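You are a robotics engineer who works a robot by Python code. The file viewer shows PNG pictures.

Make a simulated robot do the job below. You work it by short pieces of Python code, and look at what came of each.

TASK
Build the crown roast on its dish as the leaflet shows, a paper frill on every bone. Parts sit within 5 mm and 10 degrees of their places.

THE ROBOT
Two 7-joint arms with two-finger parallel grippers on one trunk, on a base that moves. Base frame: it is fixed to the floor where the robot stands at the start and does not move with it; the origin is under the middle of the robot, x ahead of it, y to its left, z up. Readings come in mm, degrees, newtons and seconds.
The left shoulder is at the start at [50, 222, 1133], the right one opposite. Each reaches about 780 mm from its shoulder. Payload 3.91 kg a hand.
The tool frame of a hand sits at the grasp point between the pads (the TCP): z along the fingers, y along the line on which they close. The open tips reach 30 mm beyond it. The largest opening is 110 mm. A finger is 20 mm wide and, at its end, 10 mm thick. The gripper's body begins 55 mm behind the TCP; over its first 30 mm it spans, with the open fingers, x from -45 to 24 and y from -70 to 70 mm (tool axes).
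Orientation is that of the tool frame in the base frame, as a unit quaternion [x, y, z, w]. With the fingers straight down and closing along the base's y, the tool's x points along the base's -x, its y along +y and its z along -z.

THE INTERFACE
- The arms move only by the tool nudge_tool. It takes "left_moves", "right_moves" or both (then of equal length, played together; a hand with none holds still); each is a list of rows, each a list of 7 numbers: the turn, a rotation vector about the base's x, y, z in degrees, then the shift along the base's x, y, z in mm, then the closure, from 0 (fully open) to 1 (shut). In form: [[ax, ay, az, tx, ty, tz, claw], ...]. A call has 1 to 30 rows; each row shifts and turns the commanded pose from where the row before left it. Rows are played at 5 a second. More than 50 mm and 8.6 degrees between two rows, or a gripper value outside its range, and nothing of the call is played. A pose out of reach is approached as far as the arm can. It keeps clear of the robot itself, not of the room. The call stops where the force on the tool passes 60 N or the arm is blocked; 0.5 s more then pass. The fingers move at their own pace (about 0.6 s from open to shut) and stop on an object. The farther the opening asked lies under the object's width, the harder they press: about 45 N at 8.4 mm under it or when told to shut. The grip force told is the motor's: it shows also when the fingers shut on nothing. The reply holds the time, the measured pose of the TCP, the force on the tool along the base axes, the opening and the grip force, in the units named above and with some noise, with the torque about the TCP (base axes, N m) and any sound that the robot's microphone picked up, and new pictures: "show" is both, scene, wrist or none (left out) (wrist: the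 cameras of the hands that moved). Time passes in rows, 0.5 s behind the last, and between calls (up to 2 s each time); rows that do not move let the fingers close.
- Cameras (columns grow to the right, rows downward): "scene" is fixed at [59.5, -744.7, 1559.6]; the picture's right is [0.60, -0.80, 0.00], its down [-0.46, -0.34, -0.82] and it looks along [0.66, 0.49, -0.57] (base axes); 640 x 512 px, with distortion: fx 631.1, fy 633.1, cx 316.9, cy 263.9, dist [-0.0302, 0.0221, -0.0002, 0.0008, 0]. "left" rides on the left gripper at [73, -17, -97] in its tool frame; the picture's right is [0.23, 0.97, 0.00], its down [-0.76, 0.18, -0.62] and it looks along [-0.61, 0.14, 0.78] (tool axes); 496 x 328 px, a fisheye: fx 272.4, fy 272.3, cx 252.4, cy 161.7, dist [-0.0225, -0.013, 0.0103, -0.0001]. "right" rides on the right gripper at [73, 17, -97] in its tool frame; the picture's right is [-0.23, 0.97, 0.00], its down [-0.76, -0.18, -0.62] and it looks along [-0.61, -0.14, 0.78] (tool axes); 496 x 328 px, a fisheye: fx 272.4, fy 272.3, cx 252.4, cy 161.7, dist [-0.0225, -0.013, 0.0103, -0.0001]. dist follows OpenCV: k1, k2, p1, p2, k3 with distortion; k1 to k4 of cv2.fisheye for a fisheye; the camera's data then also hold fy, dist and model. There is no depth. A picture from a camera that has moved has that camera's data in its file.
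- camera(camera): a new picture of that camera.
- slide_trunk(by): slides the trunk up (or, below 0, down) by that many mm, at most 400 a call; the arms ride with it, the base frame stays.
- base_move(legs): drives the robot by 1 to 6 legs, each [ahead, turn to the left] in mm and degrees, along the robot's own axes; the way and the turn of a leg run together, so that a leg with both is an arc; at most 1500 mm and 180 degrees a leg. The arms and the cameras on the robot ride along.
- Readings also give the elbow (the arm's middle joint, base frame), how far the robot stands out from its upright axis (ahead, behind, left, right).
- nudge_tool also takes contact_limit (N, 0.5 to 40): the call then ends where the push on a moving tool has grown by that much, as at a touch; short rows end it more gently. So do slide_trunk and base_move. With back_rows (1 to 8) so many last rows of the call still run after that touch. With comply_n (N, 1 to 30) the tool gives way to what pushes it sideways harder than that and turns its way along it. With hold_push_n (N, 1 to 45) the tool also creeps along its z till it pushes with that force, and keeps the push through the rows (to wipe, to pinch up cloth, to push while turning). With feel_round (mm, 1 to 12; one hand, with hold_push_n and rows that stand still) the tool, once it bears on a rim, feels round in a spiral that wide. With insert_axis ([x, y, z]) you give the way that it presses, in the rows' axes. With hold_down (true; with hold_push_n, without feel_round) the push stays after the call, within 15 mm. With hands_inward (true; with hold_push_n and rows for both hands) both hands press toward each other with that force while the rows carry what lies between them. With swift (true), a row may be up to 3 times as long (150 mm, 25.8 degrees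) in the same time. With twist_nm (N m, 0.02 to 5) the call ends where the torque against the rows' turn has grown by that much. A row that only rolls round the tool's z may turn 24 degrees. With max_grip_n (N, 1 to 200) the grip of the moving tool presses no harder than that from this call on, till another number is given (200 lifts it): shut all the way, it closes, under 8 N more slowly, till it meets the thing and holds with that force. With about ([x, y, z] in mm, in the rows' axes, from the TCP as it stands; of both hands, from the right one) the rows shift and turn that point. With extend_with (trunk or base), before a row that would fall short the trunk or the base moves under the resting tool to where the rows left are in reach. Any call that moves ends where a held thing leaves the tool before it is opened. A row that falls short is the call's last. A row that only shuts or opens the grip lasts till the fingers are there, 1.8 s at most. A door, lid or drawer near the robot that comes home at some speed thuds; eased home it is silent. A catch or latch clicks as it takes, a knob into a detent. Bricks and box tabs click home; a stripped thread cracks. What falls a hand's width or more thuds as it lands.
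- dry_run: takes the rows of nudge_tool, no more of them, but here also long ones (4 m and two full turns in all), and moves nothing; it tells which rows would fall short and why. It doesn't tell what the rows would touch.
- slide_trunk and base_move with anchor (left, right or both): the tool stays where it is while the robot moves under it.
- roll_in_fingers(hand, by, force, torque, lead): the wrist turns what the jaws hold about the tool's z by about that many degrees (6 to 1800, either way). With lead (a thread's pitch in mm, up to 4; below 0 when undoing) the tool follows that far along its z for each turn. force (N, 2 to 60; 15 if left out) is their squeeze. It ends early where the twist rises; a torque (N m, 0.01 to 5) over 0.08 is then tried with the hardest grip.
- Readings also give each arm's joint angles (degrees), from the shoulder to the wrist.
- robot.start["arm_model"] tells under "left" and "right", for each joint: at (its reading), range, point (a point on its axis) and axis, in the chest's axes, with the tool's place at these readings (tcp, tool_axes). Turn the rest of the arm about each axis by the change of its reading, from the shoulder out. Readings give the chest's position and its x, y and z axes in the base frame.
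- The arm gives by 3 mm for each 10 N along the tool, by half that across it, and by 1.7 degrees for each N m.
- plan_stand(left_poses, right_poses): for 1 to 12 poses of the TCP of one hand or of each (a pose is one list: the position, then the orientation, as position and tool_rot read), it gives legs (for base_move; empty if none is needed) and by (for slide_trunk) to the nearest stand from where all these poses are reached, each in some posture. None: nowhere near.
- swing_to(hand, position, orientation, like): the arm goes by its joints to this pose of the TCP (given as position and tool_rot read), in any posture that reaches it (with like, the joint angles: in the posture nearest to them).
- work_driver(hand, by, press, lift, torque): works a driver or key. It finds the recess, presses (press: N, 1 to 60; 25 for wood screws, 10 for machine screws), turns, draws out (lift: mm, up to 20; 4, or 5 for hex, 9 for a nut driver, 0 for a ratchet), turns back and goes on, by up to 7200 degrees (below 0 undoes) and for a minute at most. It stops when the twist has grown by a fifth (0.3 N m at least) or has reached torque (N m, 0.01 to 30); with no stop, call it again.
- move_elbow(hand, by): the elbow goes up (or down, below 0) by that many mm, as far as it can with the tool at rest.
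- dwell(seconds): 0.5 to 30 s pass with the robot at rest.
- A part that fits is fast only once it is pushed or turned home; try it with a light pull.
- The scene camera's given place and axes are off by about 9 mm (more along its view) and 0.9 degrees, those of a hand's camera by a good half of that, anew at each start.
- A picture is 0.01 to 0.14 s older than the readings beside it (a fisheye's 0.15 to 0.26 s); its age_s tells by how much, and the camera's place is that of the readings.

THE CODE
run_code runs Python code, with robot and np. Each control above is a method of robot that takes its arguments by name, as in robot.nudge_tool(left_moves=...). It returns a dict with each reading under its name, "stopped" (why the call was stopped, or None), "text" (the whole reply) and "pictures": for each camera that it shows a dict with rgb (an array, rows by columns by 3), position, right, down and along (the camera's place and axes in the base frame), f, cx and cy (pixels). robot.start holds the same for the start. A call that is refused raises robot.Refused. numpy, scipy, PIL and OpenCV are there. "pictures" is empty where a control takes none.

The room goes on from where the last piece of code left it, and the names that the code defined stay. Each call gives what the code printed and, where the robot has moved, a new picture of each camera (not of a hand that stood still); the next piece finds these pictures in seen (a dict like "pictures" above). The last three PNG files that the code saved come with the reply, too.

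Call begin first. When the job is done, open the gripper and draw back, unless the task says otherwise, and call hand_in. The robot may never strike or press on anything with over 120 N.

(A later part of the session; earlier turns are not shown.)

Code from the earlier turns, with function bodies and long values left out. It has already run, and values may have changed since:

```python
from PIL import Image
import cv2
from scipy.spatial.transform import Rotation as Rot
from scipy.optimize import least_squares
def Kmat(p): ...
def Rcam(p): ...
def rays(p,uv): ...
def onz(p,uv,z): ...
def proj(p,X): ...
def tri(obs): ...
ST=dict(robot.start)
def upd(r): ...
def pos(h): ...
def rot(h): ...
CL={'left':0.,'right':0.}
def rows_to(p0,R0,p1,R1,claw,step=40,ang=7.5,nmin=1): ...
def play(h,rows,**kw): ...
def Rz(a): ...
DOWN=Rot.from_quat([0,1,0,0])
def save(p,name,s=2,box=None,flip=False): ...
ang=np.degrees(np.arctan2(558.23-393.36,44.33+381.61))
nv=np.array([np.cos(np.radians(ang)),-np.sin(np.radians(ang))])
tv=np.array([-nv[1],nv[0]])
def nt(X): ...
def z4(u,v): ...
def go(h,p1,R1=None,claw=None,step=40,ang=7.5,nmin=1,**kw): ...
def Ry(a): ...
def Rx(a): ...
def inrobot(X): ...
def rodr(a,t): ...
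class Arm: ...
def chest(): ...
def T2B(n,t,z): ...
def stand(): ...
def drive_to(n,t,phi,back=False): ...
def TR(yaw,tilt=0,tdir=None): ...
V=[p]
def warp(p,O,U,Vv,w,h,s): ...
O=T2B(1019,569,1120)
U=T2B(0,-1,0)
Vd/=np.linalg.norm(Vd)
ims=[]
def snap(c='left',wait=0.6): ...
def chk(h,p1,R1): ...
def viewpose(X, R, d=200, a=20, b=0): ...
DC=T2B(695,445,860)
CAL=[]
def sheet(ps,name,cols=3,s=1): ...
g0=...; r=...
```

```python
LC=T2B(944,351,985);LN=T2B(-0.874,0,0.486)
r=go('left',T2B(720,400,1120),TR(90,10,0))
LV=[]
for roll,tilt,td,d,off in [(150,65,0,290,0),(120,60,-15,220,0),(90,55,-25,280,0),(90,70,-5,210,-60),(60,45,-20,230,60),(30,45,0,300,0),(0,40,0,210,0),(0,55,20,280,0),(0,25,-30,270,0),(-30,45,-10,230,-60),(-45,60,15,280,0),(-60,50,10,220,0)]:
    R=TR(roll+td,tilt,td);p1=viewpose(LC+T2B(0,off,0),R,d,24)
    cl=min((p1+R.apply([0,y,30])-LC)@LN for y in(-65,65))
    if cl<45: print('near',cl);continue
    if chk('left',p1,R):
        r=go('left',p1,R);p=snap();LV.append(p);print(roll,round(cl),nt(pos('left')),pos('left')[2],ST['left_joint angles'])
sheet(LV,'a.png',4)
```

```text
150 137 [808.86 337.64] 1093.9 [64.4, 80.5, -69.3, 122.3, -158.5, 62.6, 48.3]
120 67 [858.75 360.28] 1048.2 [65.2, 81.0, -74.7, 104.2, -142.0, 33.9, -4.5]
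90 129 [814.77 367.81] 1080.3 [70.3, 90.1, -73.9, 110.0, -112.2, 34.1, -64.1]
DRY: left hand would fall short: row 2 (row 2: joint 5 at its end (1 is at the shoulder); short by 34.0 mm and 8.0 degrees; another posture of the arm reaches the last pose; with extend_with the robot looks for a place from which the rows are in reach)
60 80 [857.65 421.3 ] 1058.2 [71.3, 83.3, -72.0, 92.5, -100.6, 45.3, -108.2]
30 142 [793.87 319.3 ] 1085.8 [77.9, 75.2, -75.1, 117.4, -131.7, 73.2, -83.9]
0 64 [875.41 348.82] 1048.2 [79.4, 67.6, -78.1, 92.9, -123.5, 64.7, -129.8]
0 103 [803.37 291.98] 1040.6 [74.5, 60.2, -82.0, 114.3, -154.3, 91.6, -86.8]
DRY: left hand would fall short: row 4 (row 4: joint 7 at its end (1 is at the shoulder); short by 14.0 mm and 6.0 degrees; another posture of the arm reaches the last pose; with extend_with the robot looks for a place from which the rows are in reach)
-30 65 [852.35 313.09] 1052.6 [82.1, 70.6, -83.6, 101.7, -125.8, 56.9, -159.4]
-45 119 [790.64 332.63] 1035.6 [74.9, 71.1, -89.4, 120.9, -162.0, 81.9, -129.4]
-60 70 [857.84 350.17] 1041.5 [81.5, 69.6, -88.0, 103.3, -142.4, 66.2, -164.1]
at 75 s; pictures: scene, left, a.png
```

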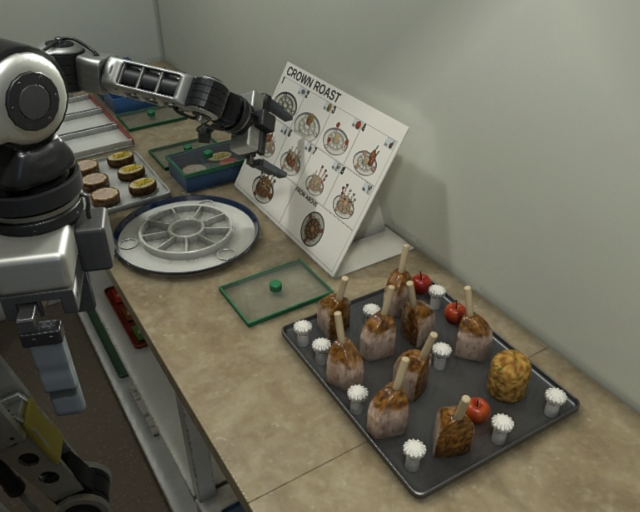

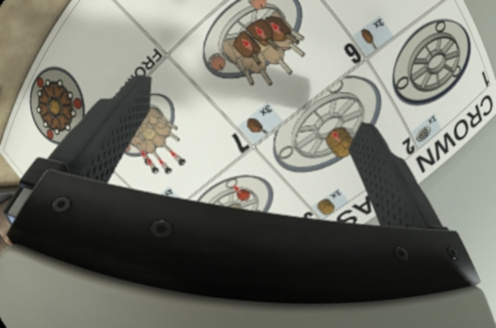

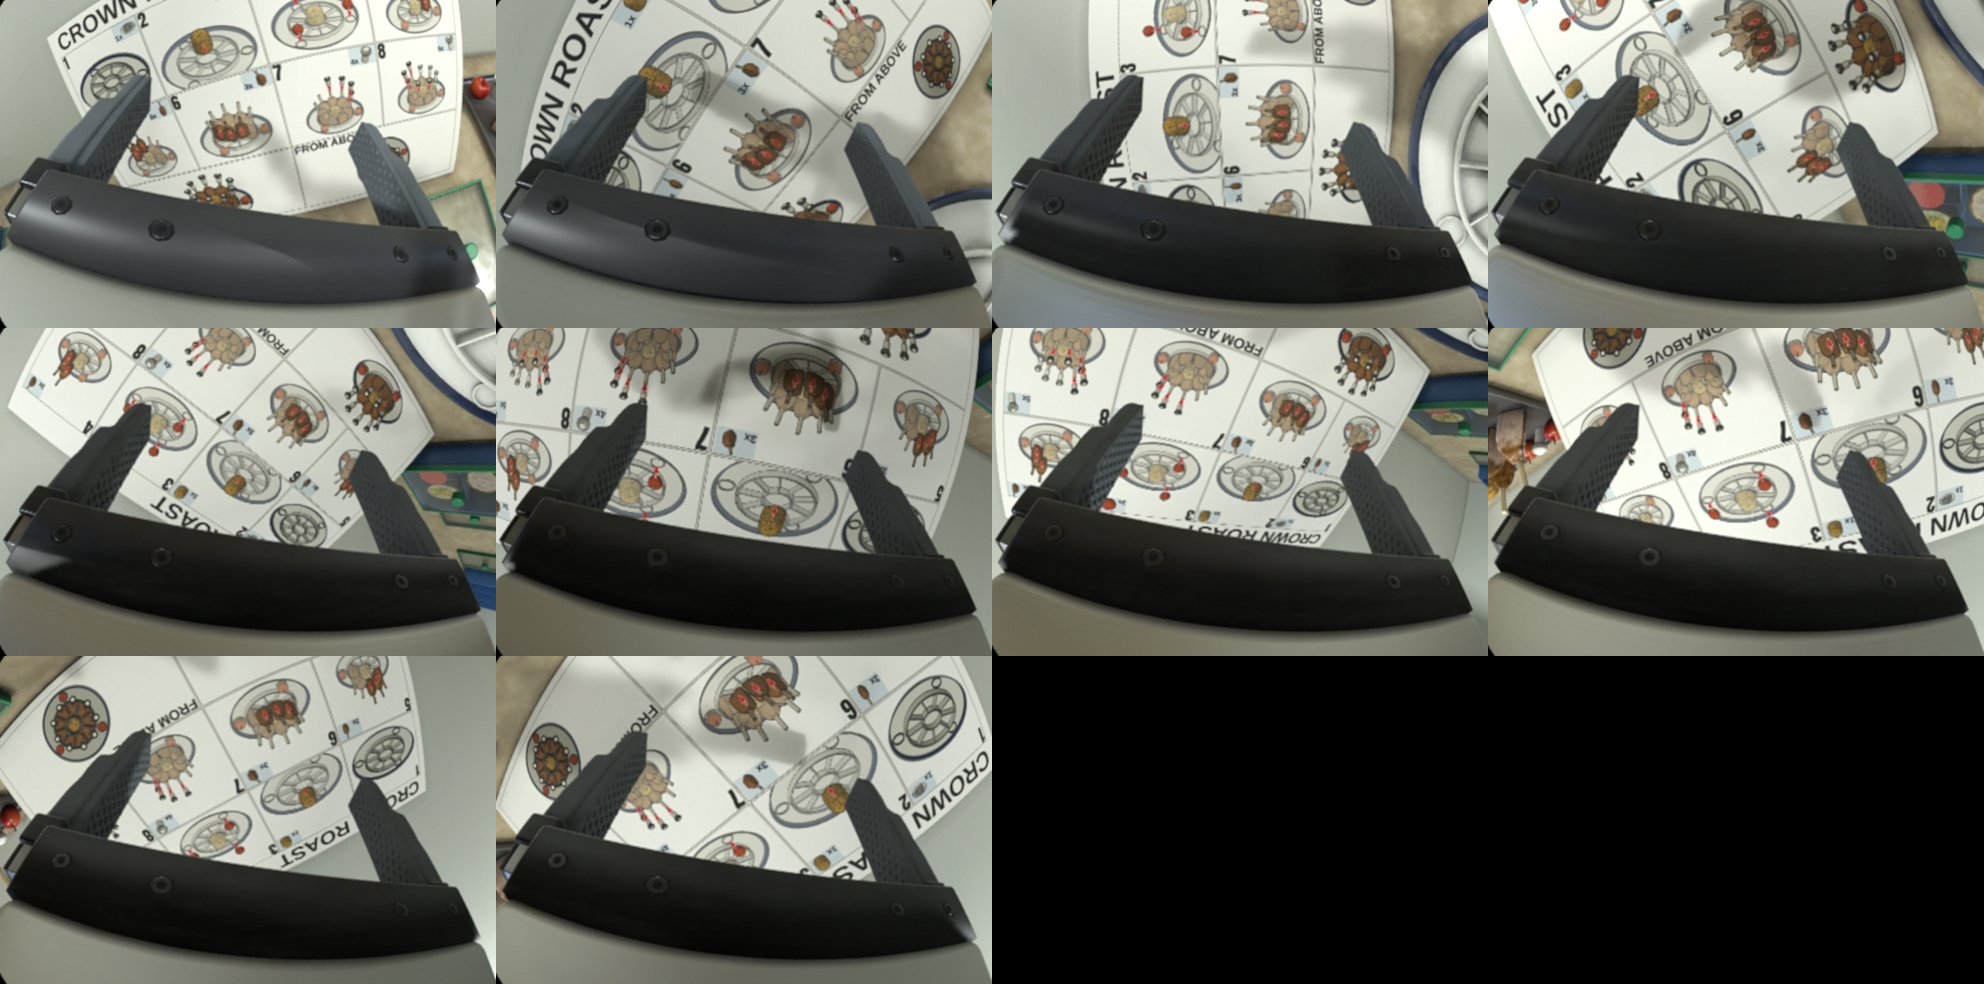

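```python
GM=np.full((328,496),255,np.uint8)
cv2.fillPoly(GM,[np.array([(0,328),(0,190),(20,160),(45,152),(92,98),(115,90),(133,70),(156,72),(156,112),(120,178),(240,198),(372,215),(343,152),(356,118),(376,120),(392,148),(408,154),(445,222),(462,226),(496,290),(496,328)])],0)
cv2.fillPoly(GM,[np.array([(0,0),(30,0),(0,40)])],0);GM[:3]=0;GM[:,:3]=0;GM[:,-3:]=0
def warpm(p,O,U,Vv,w,h,s):
    gx,gy=np.meshgrid(np.arange(int(w*s))/s,np.arange(int(h*s))/s)
    X=O+gx[...,None]*U+gy[...,None]*Vv
    uv=proj(p,X.reshape(-1,3)).reshape(*gx.shape,2).astype(np.float32)
    return cv2.remap(p['rgb'],uv[...,0],uv[...,1],cv2.INTER_CUBIC),cv2.remap(GM,uv[...,0],uv[...,1],cv2.INTER_NEAREST)
def setpose(p,c,R):
    q=dict(p);q['position']=np.array(c);q['right'],q['down'],q['along']=R[:,0],R[:,1],R[:,2];return q
def ortho(R):
    u,_,vt=np.linalg.svd(R);return u@vt
def tracks(ps,O,U,Vd,srch,s=2,hw=22):
    W=[];M=[]
    for p in ps:
        w,m=warpm(p,O,U,Vd,436,310,s);g=np.log(cv2.cvtColor(w,cv2.COLOR_RGB2GRAY).astype(np.float32)+10)
        g=cv2.GaussianBlur(g,(0,0),1.5)-cv2.GaussianBlur(g,(0,0),8);W.append(g);M.append(cv2.erode(m,np.ones((2*hw+9,2*hw+9),np.uint8),borderValue=0))
    T=[];used=np.full(M[0].shape,255,np.uint8);used[:40]=0;used[-40:]=0;used[:,:40]=0;used[:,-40:]=0
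    for i in range(len(ps)):
        f=cv2.goodFeaturesToTrack(W[i],80,0.08,25,mask=M[i]&used,blockSize=15)
        if f is None: continue
        for x,y in f.reshape(-1,2).astype(int):
            cv2.circle(used,(int(x),int(y)),22,0,-1)
            t=W[i][y-hw:y+hw+1,x-hw:x+hw+1];ob={}
            for j in range(len(ps)):
                if j==i: ob[j]=np.array([x,y],float);continue
                x0=max(0,x-hw-srch);y0=max(0,y-hw-srch)
                c=cv2.matchTemplate(W[j][y0:y+hw+srch+1,x0:x+hw+srch+1],t,cv2.TM_CCOEFF_NORMED)
                _,mx,_,(a,b)=cv2.minMaxLoc(c)
                if mx<0.85 or a in(0,c.shape[1]-1) or b in(0,c.shape[0]-1) or not M[j][y0+b+hw,x0+a+hw]: continue
                g=np.array([c[b,a+1]-c[b,a-1],c[b+1,a]-c[b-1,a]])/2
                hxy=(c[b+1,a+1]+c[b-1,a-1]-c[b+1,a-1]-c[b-1,a+1])/4
                H=np.array([[c[b,a+1]+c[b,a-1]-2*mx,hxy],[hxy,c[b+1,a]+c[b-1,a]-2*mx]])
                d=-np.linalg.solve(H,g)
                if np.abs(d).max()<1: ob[j]=np.array([x0+a+hw,y0+b+hw])+d
            if len(ob)>=3: T.append({j:proj(ps[j],O+v[0]/s*U+v[1]/s*Vd)[0] for j,v in ob.items()})
    return T
def planeint(p,uv,O,N):
    d=rays(p,uv);o=p['position'];return o+d*(((O-o)@N)/(d@N))[:,None]
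def trackres(ps,T,O,N):
    idx=[[k for k,t in enumerate(T) if j in t] for j in range(len(ps))]
    Xs=[planeint(ps[j],[T[k][j] for k in idx[j]],O,N) for j in range(len(ps))]
    m=np.zeros((len(T),3));c=np.zeros(len(T))
    for j in range(len(ps)): m[idx[j]]+=Xs[j];c[idx[j]]+=1
    m/=c[:,None]
    return np.concatenate([(Xs[j]-m[idx[j]]).ravel() for j in range(len(ps))])
Rtc0=Rot.from_rotvec([-32.48,-25.82,73.82],degrees=True).as_matrix()
def mk(p,x,mode):
    dR=Rot.from_rotvec(x[3:6],degrees=True).as_matrix();Rc=ortho(Rcam(p));Rt=Rc@Rtc0.T
    if mode=='cam': return setpose(p,p['position']+Rt@x[:3],Rc@dR)
    if mode=='tcp': return setpose(p,p['tp']+p['tR']@(np.array([73,-17,-97])+x[:3]),p['tR']@Rtc0@dR)
    if mode=='mix': return setpose(p,p['tp']+Rt@(np.array([73,-17,-97])+x[:3]),Rc@dR)
N0=np.cross(U,Vd)
def plane(x):
    Rr=Rot.from_rotvec(x[7]*U+x[8]*Vd,degrees=True);c=O+218*U+155*Vd+x[6]*N0
    return c-218*Rr.apply(U)-155*Rr.apply(Vd),Rr.apply(U),Rr.apply(Vd),Rr.apply(N0)
x=np.zeros(9)
for it,srch in enumerate([30,10,6]):
    o,u,v,nn=plane(x);T=tracks([mk(p,x,'cam') for p in LV],o,u,v,srch)
    for mode in ('tcp','mix','cam'):
        f=lambda x:trackres([mk(p,x,mode) for p in LV],T,plane(x)[0],plane(x)[3])
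        s=least_squares(f,x,loss='soft_l1',f_scale=0.5,diff_step=None,x_scale=1);print(it,mode,len(T),s.x,np.sqrt(np.mean(s.fun**2)*3),np.median(np.abs(s.fun)))
    x=s.x
```

```text
0 tcp 154 [-11.44  -0.82   5.04   0.51   0.52  -0.1  -30.07  -0.68   0.45] 1.2280833111636218 0.2809524782338144
0 mix 154 [-11.47  -0.7    5.58   0.45   0.44  -0.03 -29.77  -0.64   0.4 ] 1.200898961328112 0.24994103656956668
0 cam 154 [ -9.68  -1.74   6.82  -0.25   0.59   0.02 -30.83  -0.04  -0.09] 1.2010861107996107 0.2874310375816549
1 tcp 105 [-10.99  -0.75   4.97   0.4    0.51  -0.27 -30.12  -0.86   0.3 ] 0.8146575778956505 0.30351238004311654
1 mix 105 [-11.03  -0.7    5.42   0.35   0.45  -0.23 -29.84  -0.8    0.29] 0.7864581283877197 0.26471859805383247
1 cam 105 [ -9.44  -2.06   6.62  -0.29   0.66  -0.06 -30.67  -0.25  -0.19] 0.7832347312117197 0.3120502458036185
2 tcp 107 [-11.01  -0.72   5.04   0.41   0.5   -0.26 -30.04  -0.85   0.3 ] 0.8093473940448986 0.3001396355873567
2 mix 107 [-11.07  -0.68   5.48   0.35   0.44  -0.21 -29.77  -0.8    0.29] 0.780672757097313 0.2606197840874529
2 cam 107 [ -9.33  -2.06   6.58  -0.31   0.65  -0.04 -30.68  -0.28  -0.22] 0.778814451689893 0.31109393586166334
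at 75 s; pictures: none, as the robot has not moved
```

```python
def pert(p,y): 
    R=Rcam(p);return setpose(p,p['position']+y[:3],Rot.from_rotvec(y[3:],degrees=True).as_matrix()@R)
def fullfit(mode,x0,sp=0.5,sr=0.08):
    n=len(LV)
    def f(z):
        x=z[:9];Y=z[9:].reshape(n,6);pl=plane(x)
        r=trackres([pert(mk(p,x,mode),y) for p,y in zip(LV,Y)],T,pl[0],pl[3])/0.1
        r=np.sign(r)*np.sqrt(4*np.log1p(r**2/4))
        return np.r_[r,(Y/np.array([sp]*3+[sr]*3)).ravel()]
    s=least_squares(f,np.r_[x0,np.zeros(6*n)]);Y=s.x[9:].reshape(n,6)
    print(mode,s.x[:9],'sd',np.sqrt(np.diag(np.linalg.inv(s.jac.T@s.jac)))[:9],'med',np.median(np.abs(s.fun))*0.1,'dev',Y.std(0));return s.x[:9],Y
XX={}
for mode in('tcp','mix','cam'): XX[mode],Y=fullfit(mode,x);print(Y if mode!='tcp' else '')
def draw(p,name,pts=None,lines=None,s=3,box=None,col=(0,255,0)):
    im=cv2.resize(p['rgb'],None,fx=s,fy=s,interpolation=cv2.INTER_CUBIC)
    f=lambda X:np.round(((proj(p,X)+0.5)*s-0.5)*16).astype(np.int32)
    if pts is not None:
        for u in f(pts): cv2.circle(im,tuple(map(int,u)),40,(255,0,0),-1,cv2.LINE_AA,4)
    for l in lines or []: cv2.polylines(im,[f(l)],False,col,1,cv2.LINE_AA,4)
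    if box: im=im[max(0,int(box[1]*s)):int(box[3]*s),max(0,int(box[0]*s)):int(box[2]*s)]
    if name: Image.fromarray(im).save(name)
    return im
p=mk(LV[0],XX['mix'],'mix')
fp=np.array([[sx*10,sy*(55.1+t),30] for sx in(-1,1) for sy in(-1,1) for t in(0,10)])
draw(p,'a.png',p['tp']+fp@p['tR'].T,s=4,box=(60,40,440,220))
draw(LV[0],'b.png',p['tp']+fp@p['tR'].T,s=4,box=(60,40,440,220));
```

```text
tcp [-10.34  -0.64   4.93   0.21   0.36   0.12 -30.99  -0.92   0.21] sd [0.4  0.23 1.24 0.04 0.07 0.11 0.94 0.04 0.04] med 0.02317768269680658 dev [0.68 0.47 0.62 0.03 0.04 0.07]

mix [-10.13  -0.51   4.77   0.14   0.27   0.16 -31.16  -0.89   0.23] sd [0.41 0.23 1.24 0.04 0.07 0.11 0.94 0.04 0.04] med 0.02330579945107432 dev [0.69 0.44 0.63 0.05 0.04 0.04]
[[ 0.16 -0.03  0.14  0.04 -0.03 -0.03]
 [ 0.23  0.42 -0.38  0.03  0.01 -0.08]
 [-0.65 -0.39  0.27 -0.08  0.    0.06]
 [ 0.09 -0.2   0.56 -0.01 -0.04  0.01]
 [ 0.64  0.61 -1.05  0.08  0.01  0.01]
 [-0.53  0.52  0.08 -0.03  0.08 -0.02]
 [-0.49 -0.57  0.91  0.01 -0.06  0.04]
 [ 1.25 -0.6  -0.29  0.01  0.02 -0.04]
 [ 0.52  0.45 -0.94  0.03 -0.05  0.02]
 [-1.22 -0.21  0.69 -0.08  0.07  0.02]]
cam [-10.72  -0.6    6.58   0.15   0.29   0.12 -30.25  -0.89   0.22] sd [0.4  0.23 1.24 0.04 0.07 0.11 0.94 0.04 0.04] med 0.0235504094094525 dev [0.67 0.52 0.48 0.04 0.05 0.05]
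[[-0.99 -0.39 -0.07  0.04 -0.   -0.04]
 [-1.21  0.53  0.84  0.03  0.04 -0.08]
 [ 0.31  0.62  0.04 -0.06 -0.03  0.11]
 [ 0.61 -0.99  0.28 -0.03 -0.04 -0.02]
 [ 0.01  0.14  0.05  0.08  0.01  0.01]
 [-0.73  0.31 -0.67 -0.02  0.1  -0.02]
 [ 0.62 -0.53  0.74  0.02 -0.05  0.05]
 [ 0.47 -0.3  -0.29  0.    0.02 -0.03]
 [ 0.48  0.67 -0.5   0.03 -0.05  0.03]
 [ 0.44 -0.05 -0.42 -0.06  0.09  0.04]]
at 75 s; pictures: a.png, b.png
```

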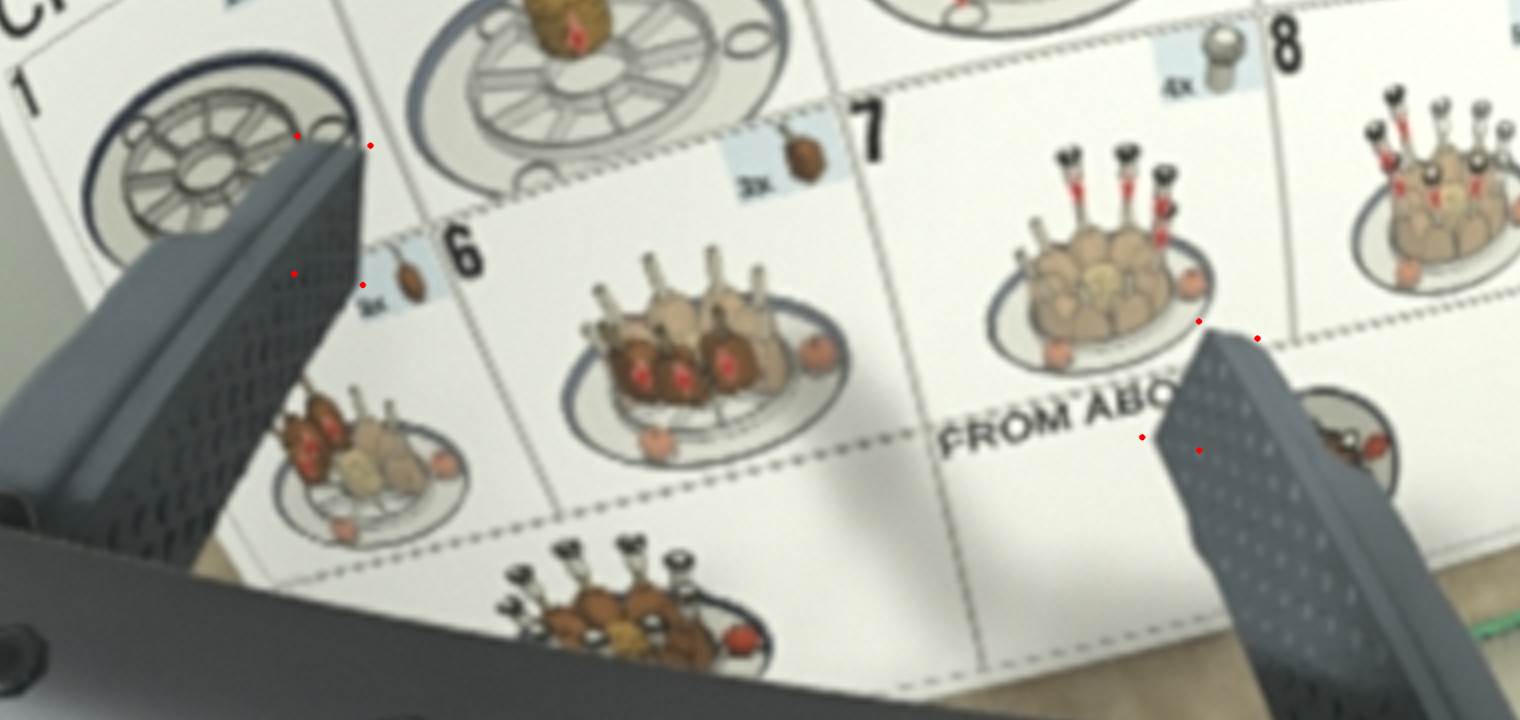

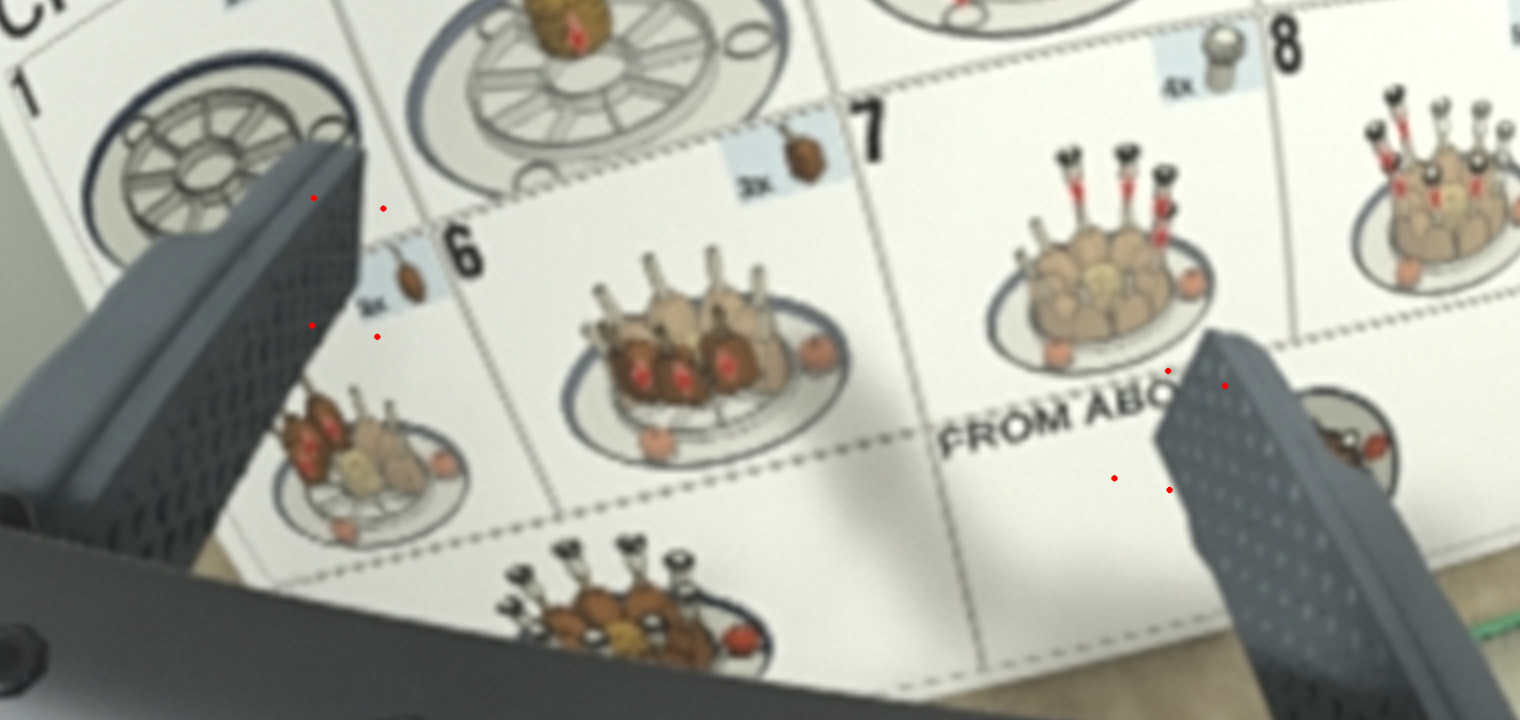

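```python
def mk(p,x,mode='avg'):
    dR=Rot.from_rotvec(x[3:6],degrees=True).as_matrix();Rc=ortho(Rcam(p));Rt=Rc@Rtc0.T
    c0=np.array([73,-17.2,-97.3])
    c=0.5*(p['position']+p['tp']+Rt@c0)
    q=setpose(p,c+Rt@x[:3],Rc@dR);q['tp']=c-Rt@c0;q['tR']=Rt;return q
print(np.mean([(ortho(Rcam(p))@Rtc0.T).T@(p['position']-p['tp']) for p in LV+CAL],0),np.mean([Rot.from_matrix(p['tR'].T@Rcam(p)).as_rotvec(degrees=True) for p in LV+CAL],0))
FO=(np.array([(362,152),(358,277),(1210,330),(1156,438)])+0.5)/4-0.5+[60,40]
def f(z):
    x=z[:9];Y=z[10:].reshape(-1,6);pl=plane(x)
    r=trackres([pert(mk(p,x),y) for p,y in zip(LV,Y)],T,pl[0],pl[3])/0.1
    r=np.sign(r)*np.sqrt(4*np.log1p(r**2/4))
    p=mk(LV[0],x);w=z[9]
    e=(proj(p,p['tp']+np.array([[w,-55.1,30],[-w,-55.1,30],[w,55.1,30],[-w,55.1,30]])@p['tR'].T)-FO).ravel()/0.7
    return np.r_[e,r,(Y/np.array([.4]*3+[.06]*3)).ravel()]
s=least_squares(f,np.r_[XX['cam'],9,np.zeros(6*len(LV))]);print(s.x[:10],np.sqrt(np.diag(np.linalg.inv(s.jac.T@s.jac)))[:10],s.fun[:8]*.7,s.x[10:].reshape(-1,6).std(0))
HE=s.x[:6].copy();LPL=plane(s.x[:9]);print([ (nt(q),q[2]) for q in (LPL[0],LPL[0]+436*LPL[1],LPL[0]+310*LPL[2])])
snap0=snap
def snap(c='left',wait=0.6):
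    p=snap0(c,wait)
    return mk(p,HE) if c=='left' else p
CALc=[mk(p,HE) for p in CAL]
def top(p,n,t,z,w=320,s=2):
    # picture rectified on a level plane; right = -t, up = +n
    return warp(p,T2B(n+w/2,t+w/2,z),T2B(0,-1,0),T2B(-1,0,0),w,w,s)
sheet([top(p,665,415,872) for p in CALc],'a.png')
```

```text
[ 72.86 -17.23 -97.26] [-32.47 -25.77  73.79]
[-11.12  -0.48   7.75   0.14   0.3    0.1  -29.6   -0.88   0.22   9.  ] [0.2  0.15 0.4  0.03 0.05 0.08 0.48 0.04 0.04 0.21] [ 0.55  0.31 -0.04  0.99 -0.95  0.2  -0.56 -0.39] [0.54 0.45 0.44 0.05 0.04 0.04]
[(array([995.9 , 568.99]), np.float64(1132.8041339483718)), (array([994.48, 133.  ]), np.float64(1133.6105676448722)), (array([841.22, 569.  ]), np.float64(864.1535423493573))]
at 75 s; pictures: a.png
```

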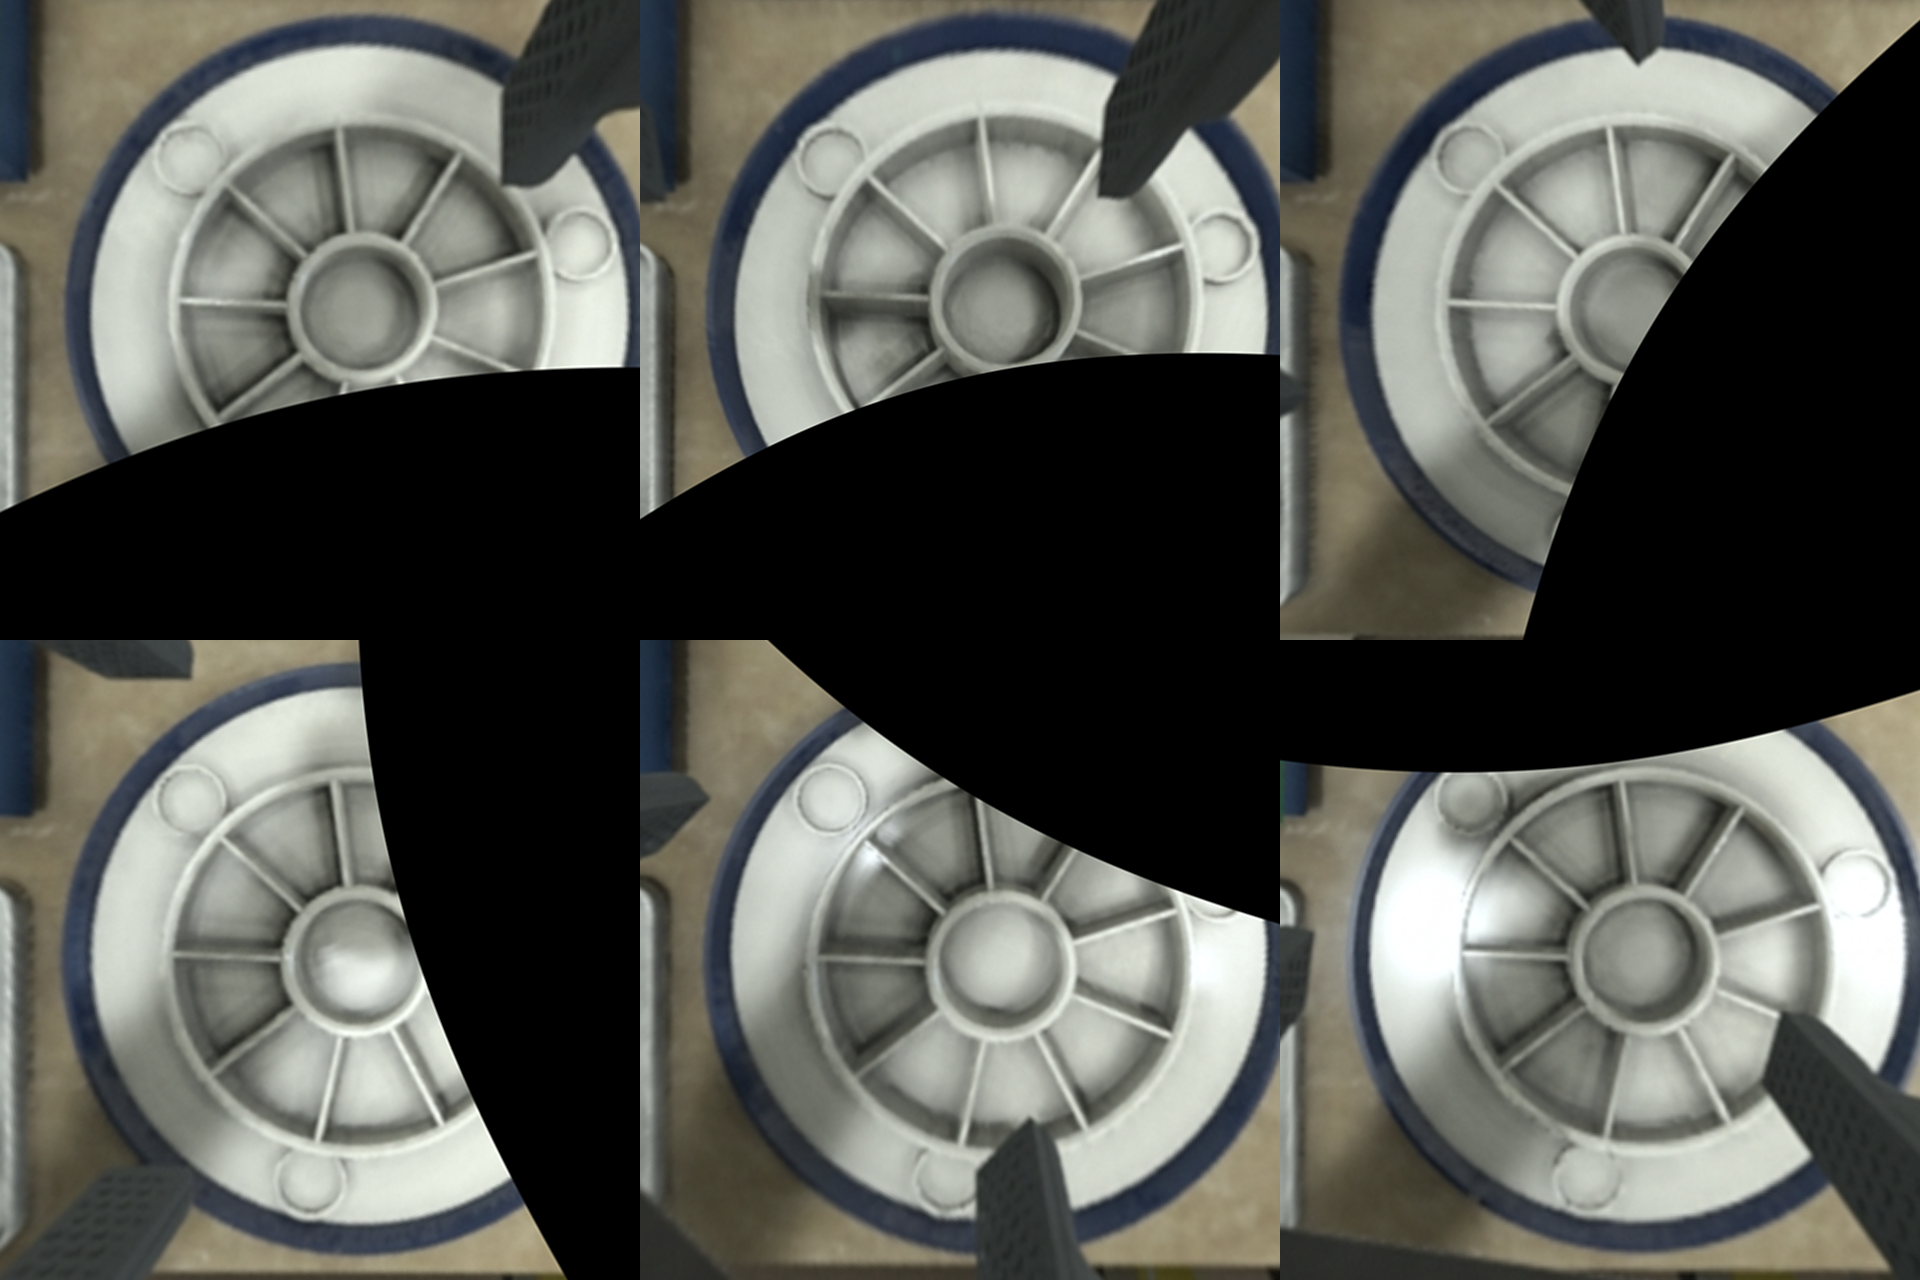

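```python
from scipy.ndimage import map_coordinates
from scipy.optimize import minimize
def gray(p):
    if 'g' not in p: p['g']=cv2.cvtColor(p['rgb'],cv2.COLOR_RGB2GRAY).astype(float)
    return p['g']
def samp(p,X,img=None):
    uv=proj(p,X);v=map_coordinates(gray(p) if img is None else img,[uv[:,1],uv[:,0]],order=1);m=map_coordinates(GM,[uv[:,1],uv[:,0]],order=0)>0
    return v,m
def TB(a): a=np.asarray(a,float);return np.concatenate([a[...,:1]*nv+a[...,1:2]*tv,a[...,2:3]],-1)
def BT(X): X=np.asarray(X,float);return np.stack([X[...,:2]@nv,X[...,:2]@tv,X[...,2]],-1)
def er(a): a=np.radians(a);return np.stack([np.cos(a),np.sin(a),0*a],-1)
def spokes(z,ps):
    tot=0
    A=z[3]+40*np.arange(9);rr=np.linspace(44,82,14)
    C=(np.array(z[:3])+er(A)[:,None]*rr[None,:,None]).reshape(-1,3);Tn=np.repeat(er(A+90),14,0)
    for p in ps:
        v,m=samp(p,TB(C));a,_=samp(p,TB(C+2.6*Tn));b,_=samp(p,TB(C-2.6*Tn))
        v1,_=samp(p,TB(C+0.8*Tn));v2,_=samp(p,TB(C-0.8*Tn))
        tot+=((v1+v2-a-b)*m).sum()
    return -tot
best=None
for z0 in(880,885,890):
    s=minimize(spokes,[667,395,z0,7],args=(CALc,),method='Nelder-Mead',options=dict(initial_simplex=np.array([667,395,z0,7])+np.r_[np.zeros((1,4)),np.eye(4)*1.5]));print(s.x,s.fun)
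    if best is None or s.fun<best.fun: best=s
DH=best.x
for p in CALc:
    s=minimize(lambda y:spokes([y[0],y[1],DH[2],y[2]],[p]),DH[[0,1,3]],method='Nelder-Mead',options=dict(initial_simplex=DH[[0,1,3]]+np.r_[np.zeros((1,3)),np.eye(3)*.5]));print(s.x)
def circ(c,r,n=48): return np.array(c)+r*er(np.linspace(0,360,n))
def grid(im,s,step=20):
    im=im.copy();h,w=im.shape[:2]
    for k in np.arange(0,w,step*s): cv2.line(im,(int(k),0),(int(k),6),(255,0,0),1)
    return im
W=[warpm(p,T2B(DH[0]+120,DH[1]+120,DH[2]),T2B(0,-1,0),T2B(-1,0,0),240,240,5) for p in CALc]
av=sum(w*(m>0)[...,None].astype(float) for w,m in W)/np.maximum(1,sum((m>0)*1. for w,m in W))[...,None]
Image.fromarray(av.astype(np.uint8)).save('a.png')
for r_ in np.r_[26:42:1,84:100:1]:
    A=np.concatenate([DH[3]+40*np.arange(9)+d for d in(14,20,26)]);vs=[samp(p,TB(DH[:3]+r_*er(A))) for p in CALc]
    print(r_,round(sum((v*m).sum() for v,m in vs)/sum(m.sum() for v,m in vs)),end='; ')
```

```text
[667.82 395.28 884.87   7.48] -51341.71021767692
[667.79 395.25 884.75   7.51] -51195.98998560195
[667.82 395.28 884.87   7.48] -51341.71038580155
[668.28 395.04   7.51]
[667.46 394.37   7.46]
[667.74 395.37   7.52]
[667.02 394.96   7.46]
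[667.88 395.48   7.49]
[667.93 395.67   7.46]
26 105; 27 104; 28 107; 29 118; 30 139; 31 158; 32 169; 33 176; 34 176; 35 167; 36 145; 37 123; 38 112; 39 112; 40 116; 41 122; 84 110; 85 114; 86 126; 87 145; 88 165; 89 180; 90 190; 91 194; 92 191; 93 184; 94 178; 95 177; 96 179; 97 182; 98 185; 99 188;
at 75 s; pictures: a.png
```

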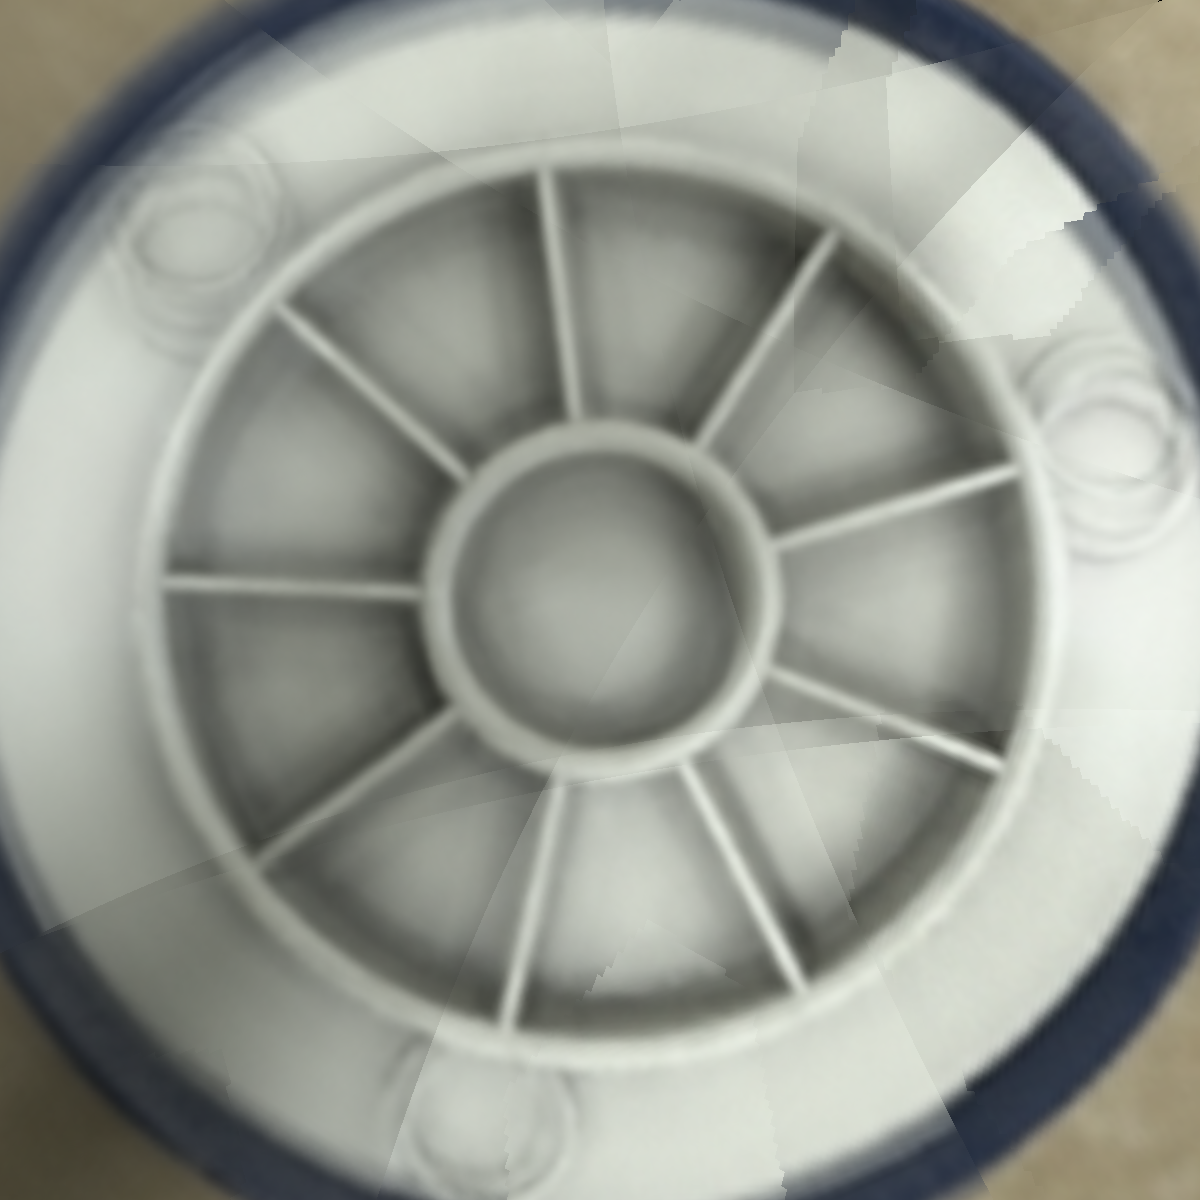

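```python
def avg(ps,c,w,s):
    W=[warpm(p,T2B(c[0]+w/2,c[1]+w/2,c[2]),T2B(0,-1,0),T2B(-1,0,0),w,w,s) for p in ps]
    return (sum(a*(m>0)[...,None].astype(float) for a,m in W)/np.maximum(1,sum((m>0)*1. for a,m in W))[...,None]).astype(np.uint8)
ims=[]
for a in(-72.5,47.5,167.5):
    for z in(868,870,872,874):
        c=DH[:3]+114*er(a);c[2]=z;im=avg(CALc,c,50,7);im=np.clip((im.astype(float)-150)*3,0,255).astype(np.uint8)
        cv2.drawMarker(im,(175,175),(255,0,0));cv2.circle(im,(175,175),7*19,(0,255,0),1);ims.append(im)
sheet(ims,'a.png',4)
# table height from texture agreement
def hp(p):
    g=np.log(gray(p)+5);return cv2.GaussianBlur(g,(0,0),1)-cv2.GaussianBlur(g,(0,0),5)
H=[hp(p) for p in CALc]
for z in range(854,874,2):
    G=np.array([(n,t,z) for n in np.arange(560,800,2) for t in np.arange(205,235,2)],float)
    S=[samp(p,TB(G),h) for p,h in zip(CALc,H)];cs=[]
    for i in range(6):
        for j in range(i):
            m=S[i][1]&S[j][1]
            if m.sum()>500: cs.append(np.corrcoef(S[i][0][m],S[j][0][m])[0,1])
    print(z,round(np.mean(cs),3),len(cs))
```

```text
854 0.441 4
856 0.59 4
858 0.683 4
860 0.719 4
862 0.81 4
864 0.928 4
866 0.966 4
868 0.969 4
870 0.953 4
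872 0.916 4
at 75 s; pictures: a.png
```

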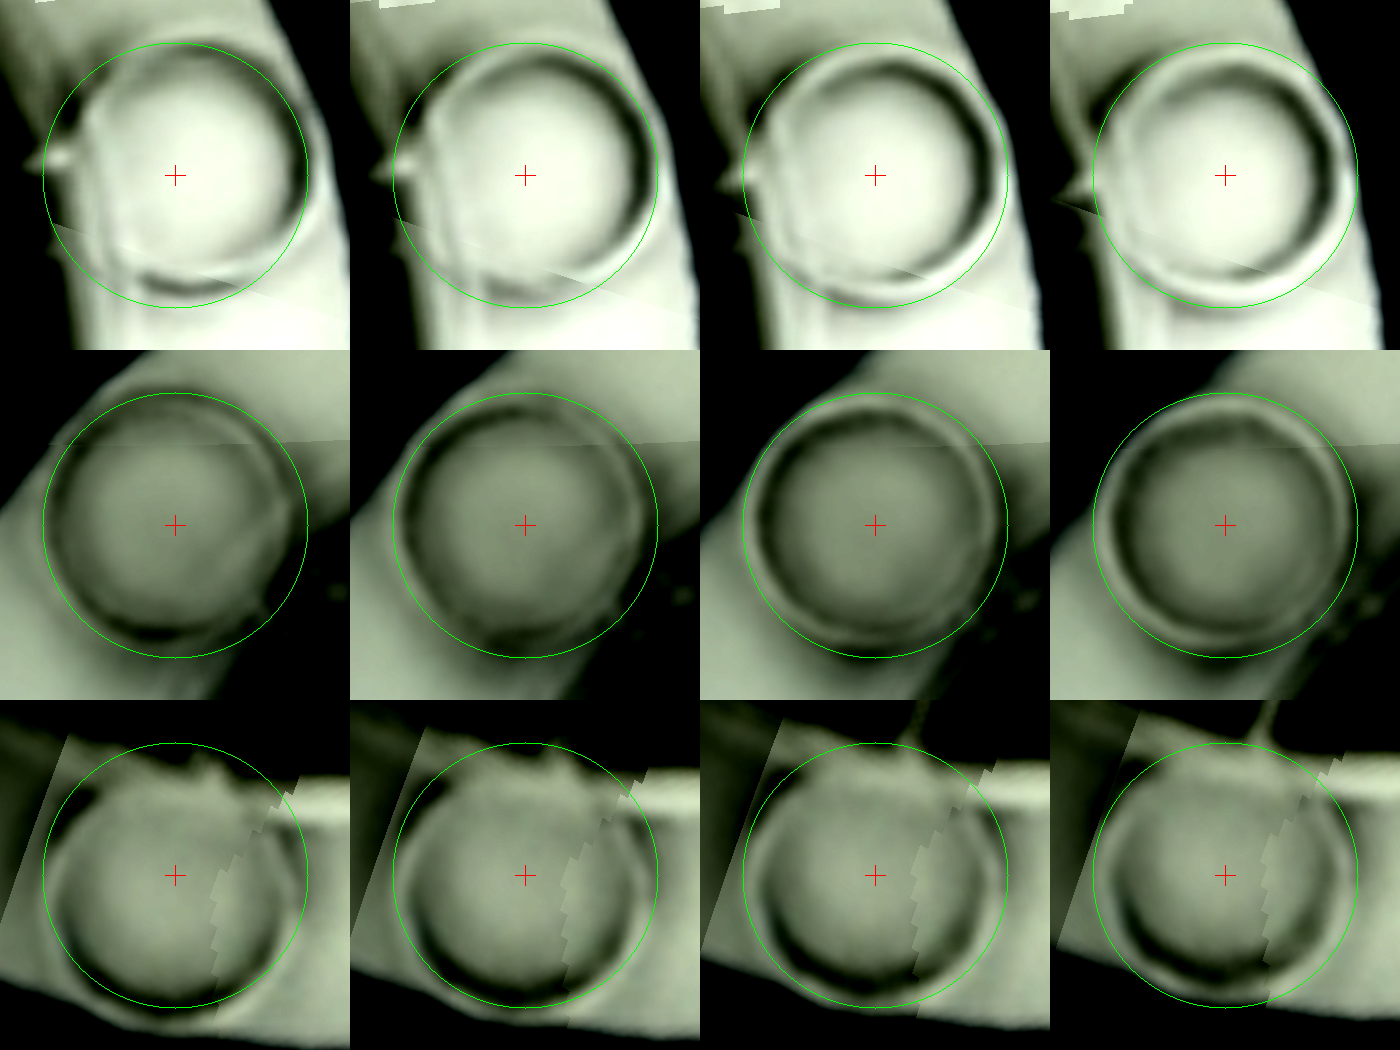

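```python
def wrap(a): return (a+180)%360-180
def yawof(R):
    # table-frame yaw of the camera's looking direction, after taking out the tilt
    z=R.apply([0,0,1]);ax=np.cross(z,[0,0,-1]);s=np.linalg.norm(ax)
    R2=(Rot.from_rotvec(ax/s*np.arctan2(s,-z[2])) if s>1e-9 else Rot.identity())*R
    x=-R2.apply([1,0,0]);return wrap(np.degrees(np.arctan2(x[1],x[0]))+ang)
def tiltvec(R):
    z=R.apply([0,0,1]);ax=np.cross([0,0,-1],z);s=np.linalg.norm(ax)
    return ax/s*np.arctan2(s,-z[2]) if s>1e-9 else np.zeros(3)
def path(p0,R0,p1,R1,dy,n):
    y0=yawof(R0);t0=tiltvec(R0);t1=tiltvec(R1)
    return [(p0+(p1-p0)*s,Rot.from_rotvec(t0+(t1-t0)*s)*Rz(y0+dy*s-ang)*DOWN) for s in np.linspace(0,1,n+1)]
def prow(ps,claw): return [list(map(float,np.r_[(b[1]*a[1].inv()).as_rotvec(degrees=True),b[0]-a[0],claw])) for a,b in zip(ps,ps[1:])]
def mv(p1,R1=None,claw=None,h='left',step=35,astep=7,check=True,**kw):
    # straight line; the yaw goes the way that keeps joint 7 in range
    if claw is not None: CL[h]=claw
    p0,R0=pos(h),rot(h);p1=np.array(p1,float)
    if R1 is None: R1=R0
    d0=wrap(yawof(R1)-yawof(R0));j7=ST[h+'_joint angles'][6];sg=1 if h=='left' else -1
    opts=[d0] if abs(d0)<25 else sorted([d0,d0-360*np.sign(d0)],key=lambda d:abs(j7+sg*d))
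    dt=np.degrees(np.linalg.norm(tiltvec(R1)-tiltvec(R0)));msg=''
    for dy in opts:
        n=int(max(1,np.ceil(np.linalg.norm(p1-p0)/step),np.ceil(np.hypot(dy,dt)*1.1/astep)))
        if check:
            t=robot.dry_run(**{h+'_moves':prow(path(p0,R0,p1,R1,dy,min(n,28)),CL[h])})['text']
            if 'every row is in reach' not in t: msg+=f'[{dy:.0f}] '+t+'\n';continue
        return play(h,prow(path(p0,R0,p1,R1,dy,n),CL[h]),**kw)
    raise RuntimeError('no way: '+msg)
def body(x,y,z):
    c,A=chest();q=c+A@np.array([x,y,0]);q[2]=z;return q
def where(h='left'): print(h,BT(pos(h)),'yaw %.1f tilt %.1f'%(yawof(rot(h)),np.degrees(np.linalg.norm(tiltvec(rot(h))))),'w',ST[h+'_gripper_width'],'gf',ST[h+'_grasp_force'],'F',ST[h+'_force'],'q',ST[h+'_joint angles'])
mv(T2B(760,330,1080),TR(-20,40,10));mv(T2B(700,300,1100),TR(40,0));where()
mv(body(370,330,1110),TR(stand()[2]+60));where()
drive_to(195,-190,-60);where()
```

```text
left [ 698.69  300.9  1101.1 ] yaw 39.9 tilt 0.4 w 110.2 gf 0.0 F [-0.1, 0.1, 0.0] q [85.7, 65.7, -70.3, 105.2, -87.2, 105.7, -80.9]
left [ 660.53  321.08 1107.9 ] yaw 40.4 tilt 0.4 w 110.2 gf 0.1 F [0.8, 0.4, -0.1] q [86.7, 72.5, -67.6, 114.5, -83.0, 108.0, -77.2]
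legs [[0.0, -71.52914824297385], [323.3129249784789, 0.0], [0.0, 30.977188814550146]] stand [ 197.07 -187.5   -59.8 ]
left [ 669.15 -342.77 1107.4 ] yaw 0.5 tilt 0.3 w 110.2 gf 0.0 F [1.1, 0.5, -0.2] q [86.6, 72.4, -67.6, 114.4, -83.0, 108.0, -76.8]
at 87 s; pictures: scene, right, left
```

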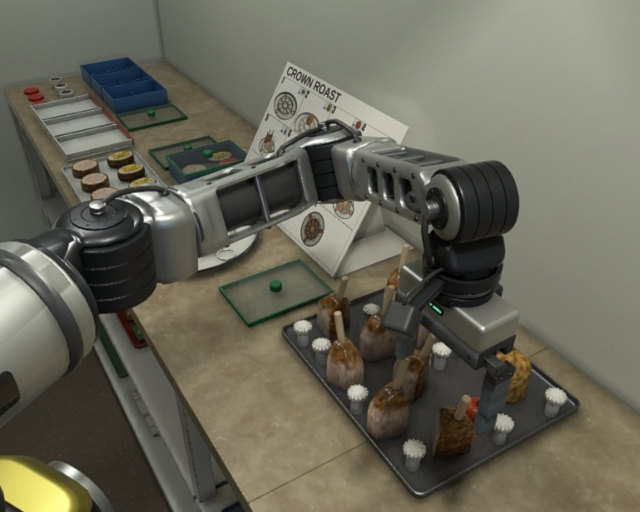

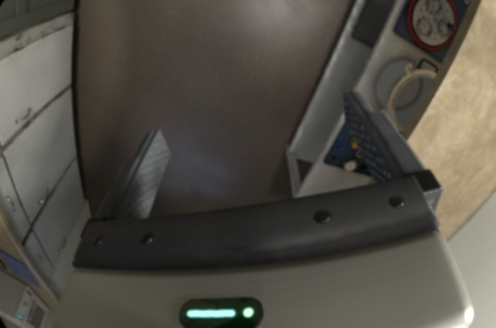

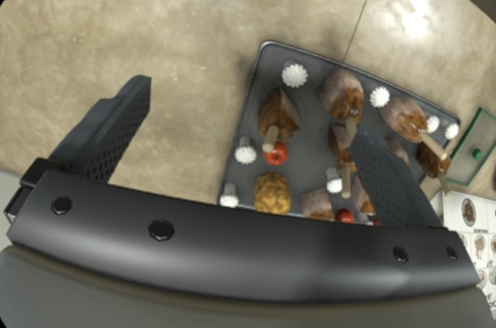

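```python
TV=[]
for n,t,z,yaw,tilt,td in [(760,-240,1090,0,0,0),(760,-80,1090,0,0,0),(890,-80,1080,0,5,0),(890,-260,1080,0,5,0),(860,-300,1080,90,0,0),(860,-130,1080,90,0,0),(740,-130,1080,90,0,0),(740,-300,1080,90,0,0),(800,-270,1080,180,0,0),(800,-90,1080,180,0,0),(830,-40,1080,-70,0,0),(830,-220,1080,-70,0,0)]:
    try: mv(T2B(n,t,z),TR(yaw,tilt,td))
    except RuntimeError as e: print(n,t,e);continue
    TV.append(snap());where()
sheet(TV,'a.png',4)
```

```text
left [ 761.12 -241.01 1088.8 ] yaw -0.0 tilt 0.2 w 110.2 gf 0.0 F [-0.5, -0.5, 0.1] q [81.0, 92.8, -67.1, 108.7, -85.2, 103.1, -103.6]
left [ 758.36  -78.76 1092.5 ] yaw -0.0 tilt 0.1 w 110.2 gf 0.1 F [-0.1, -0.6, -0.2] q [83.8, 122.1, -72.3, 113.8, -82.0, 99.9, -127.3]
left [ 892.83  -79.04 1080.7 ] yaw -0.1 tilt 4.7 w 110.2 gf 0.0 F [-0.1, 0.7, -0.2] q [79.0, 105.3, -70.6, 82.2, -91.0, 95.2, -143.0]
left [ 890.24 -260.73 1078.5 ] yaw 0.0 tilt 5.2 w 110.2 gf 0.1 F [0.4, -0.4, 0.8] q [78.7, 79.0, -63.9, 77.2, -100.1, 101.2, -124.2]
left [ 860.08 -300.28 1080.1 ] yaw 90.0 tilt 0.2 w 110.2 gf 0.0 F [-0.3, 1.1, 0.0] q [78.0, 73.7, -62.4, 77.1, -97.2, 104.7, -28.5]
left [ 859.47 -129.7  1082.  ] yaw 90.1 tilt 0.1 w 110.2 gf 0.0 F [0.0, -0.2, -0.8] q [72.2, 101.9, -63.6, 87.8, -86.6, 99.2, -43.1]
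left [ 738.7  -128.51 1079.8 ] yaw 90.2 tilt 0.2 w 110.2 gf 0.0 F [0.3, -0.1, 0.2] q [77.7, 117.1, -69.6, 119.3, -80.4, 95.5, -26.5]
left [ 739.95 -303.24 1077.8 ] yaw 90.1 tilt 0.1 w 110.2 gf 0.0 F [0.3, -0.4, -0.2] q [74.3, 81.6, -61.0, 107.4, -88.0, 103.5, -4.6]
left [ 798.97 -268.71 1077.7 ] yaw 179.8 tilt 0.2 w 110.2 gf 0.0 F [-0.2, 0.2, 0.3] q [71.4, 84.8, -58.4, 96.9, -89.8, 103.3, 71.4]
left [ 802.89  -91.01 1082.8 ] yaw 179.8 tilt 0.4 w 110.2 gf 0.0 F [-0.2, -0.5, -0.1] q [74.7, 115.6, -68.8, 103.6, -82.2, 95.7, 49.1]
left [ 827.87  -39.2  1078.3 ] yaw -69.7 tilt 0.3 w 110.2 gf 0.1 F [-0.2, -0.4, 0.3] q [72.3, 119.1, -71.1, 95.4, -81.4, 92.3, 148.0]
left [ 829.33 -222.21 1079.8 ] yaw -70.1 tilt 0.2 w 110.2 gf 0.0 F [-0.7, 0.3, 0.1] q [67.8, 91.3, -56.6, 93.1, -88.7, 101.0, 171.6]
at 118 s; pictures: scene, left, a.png
```

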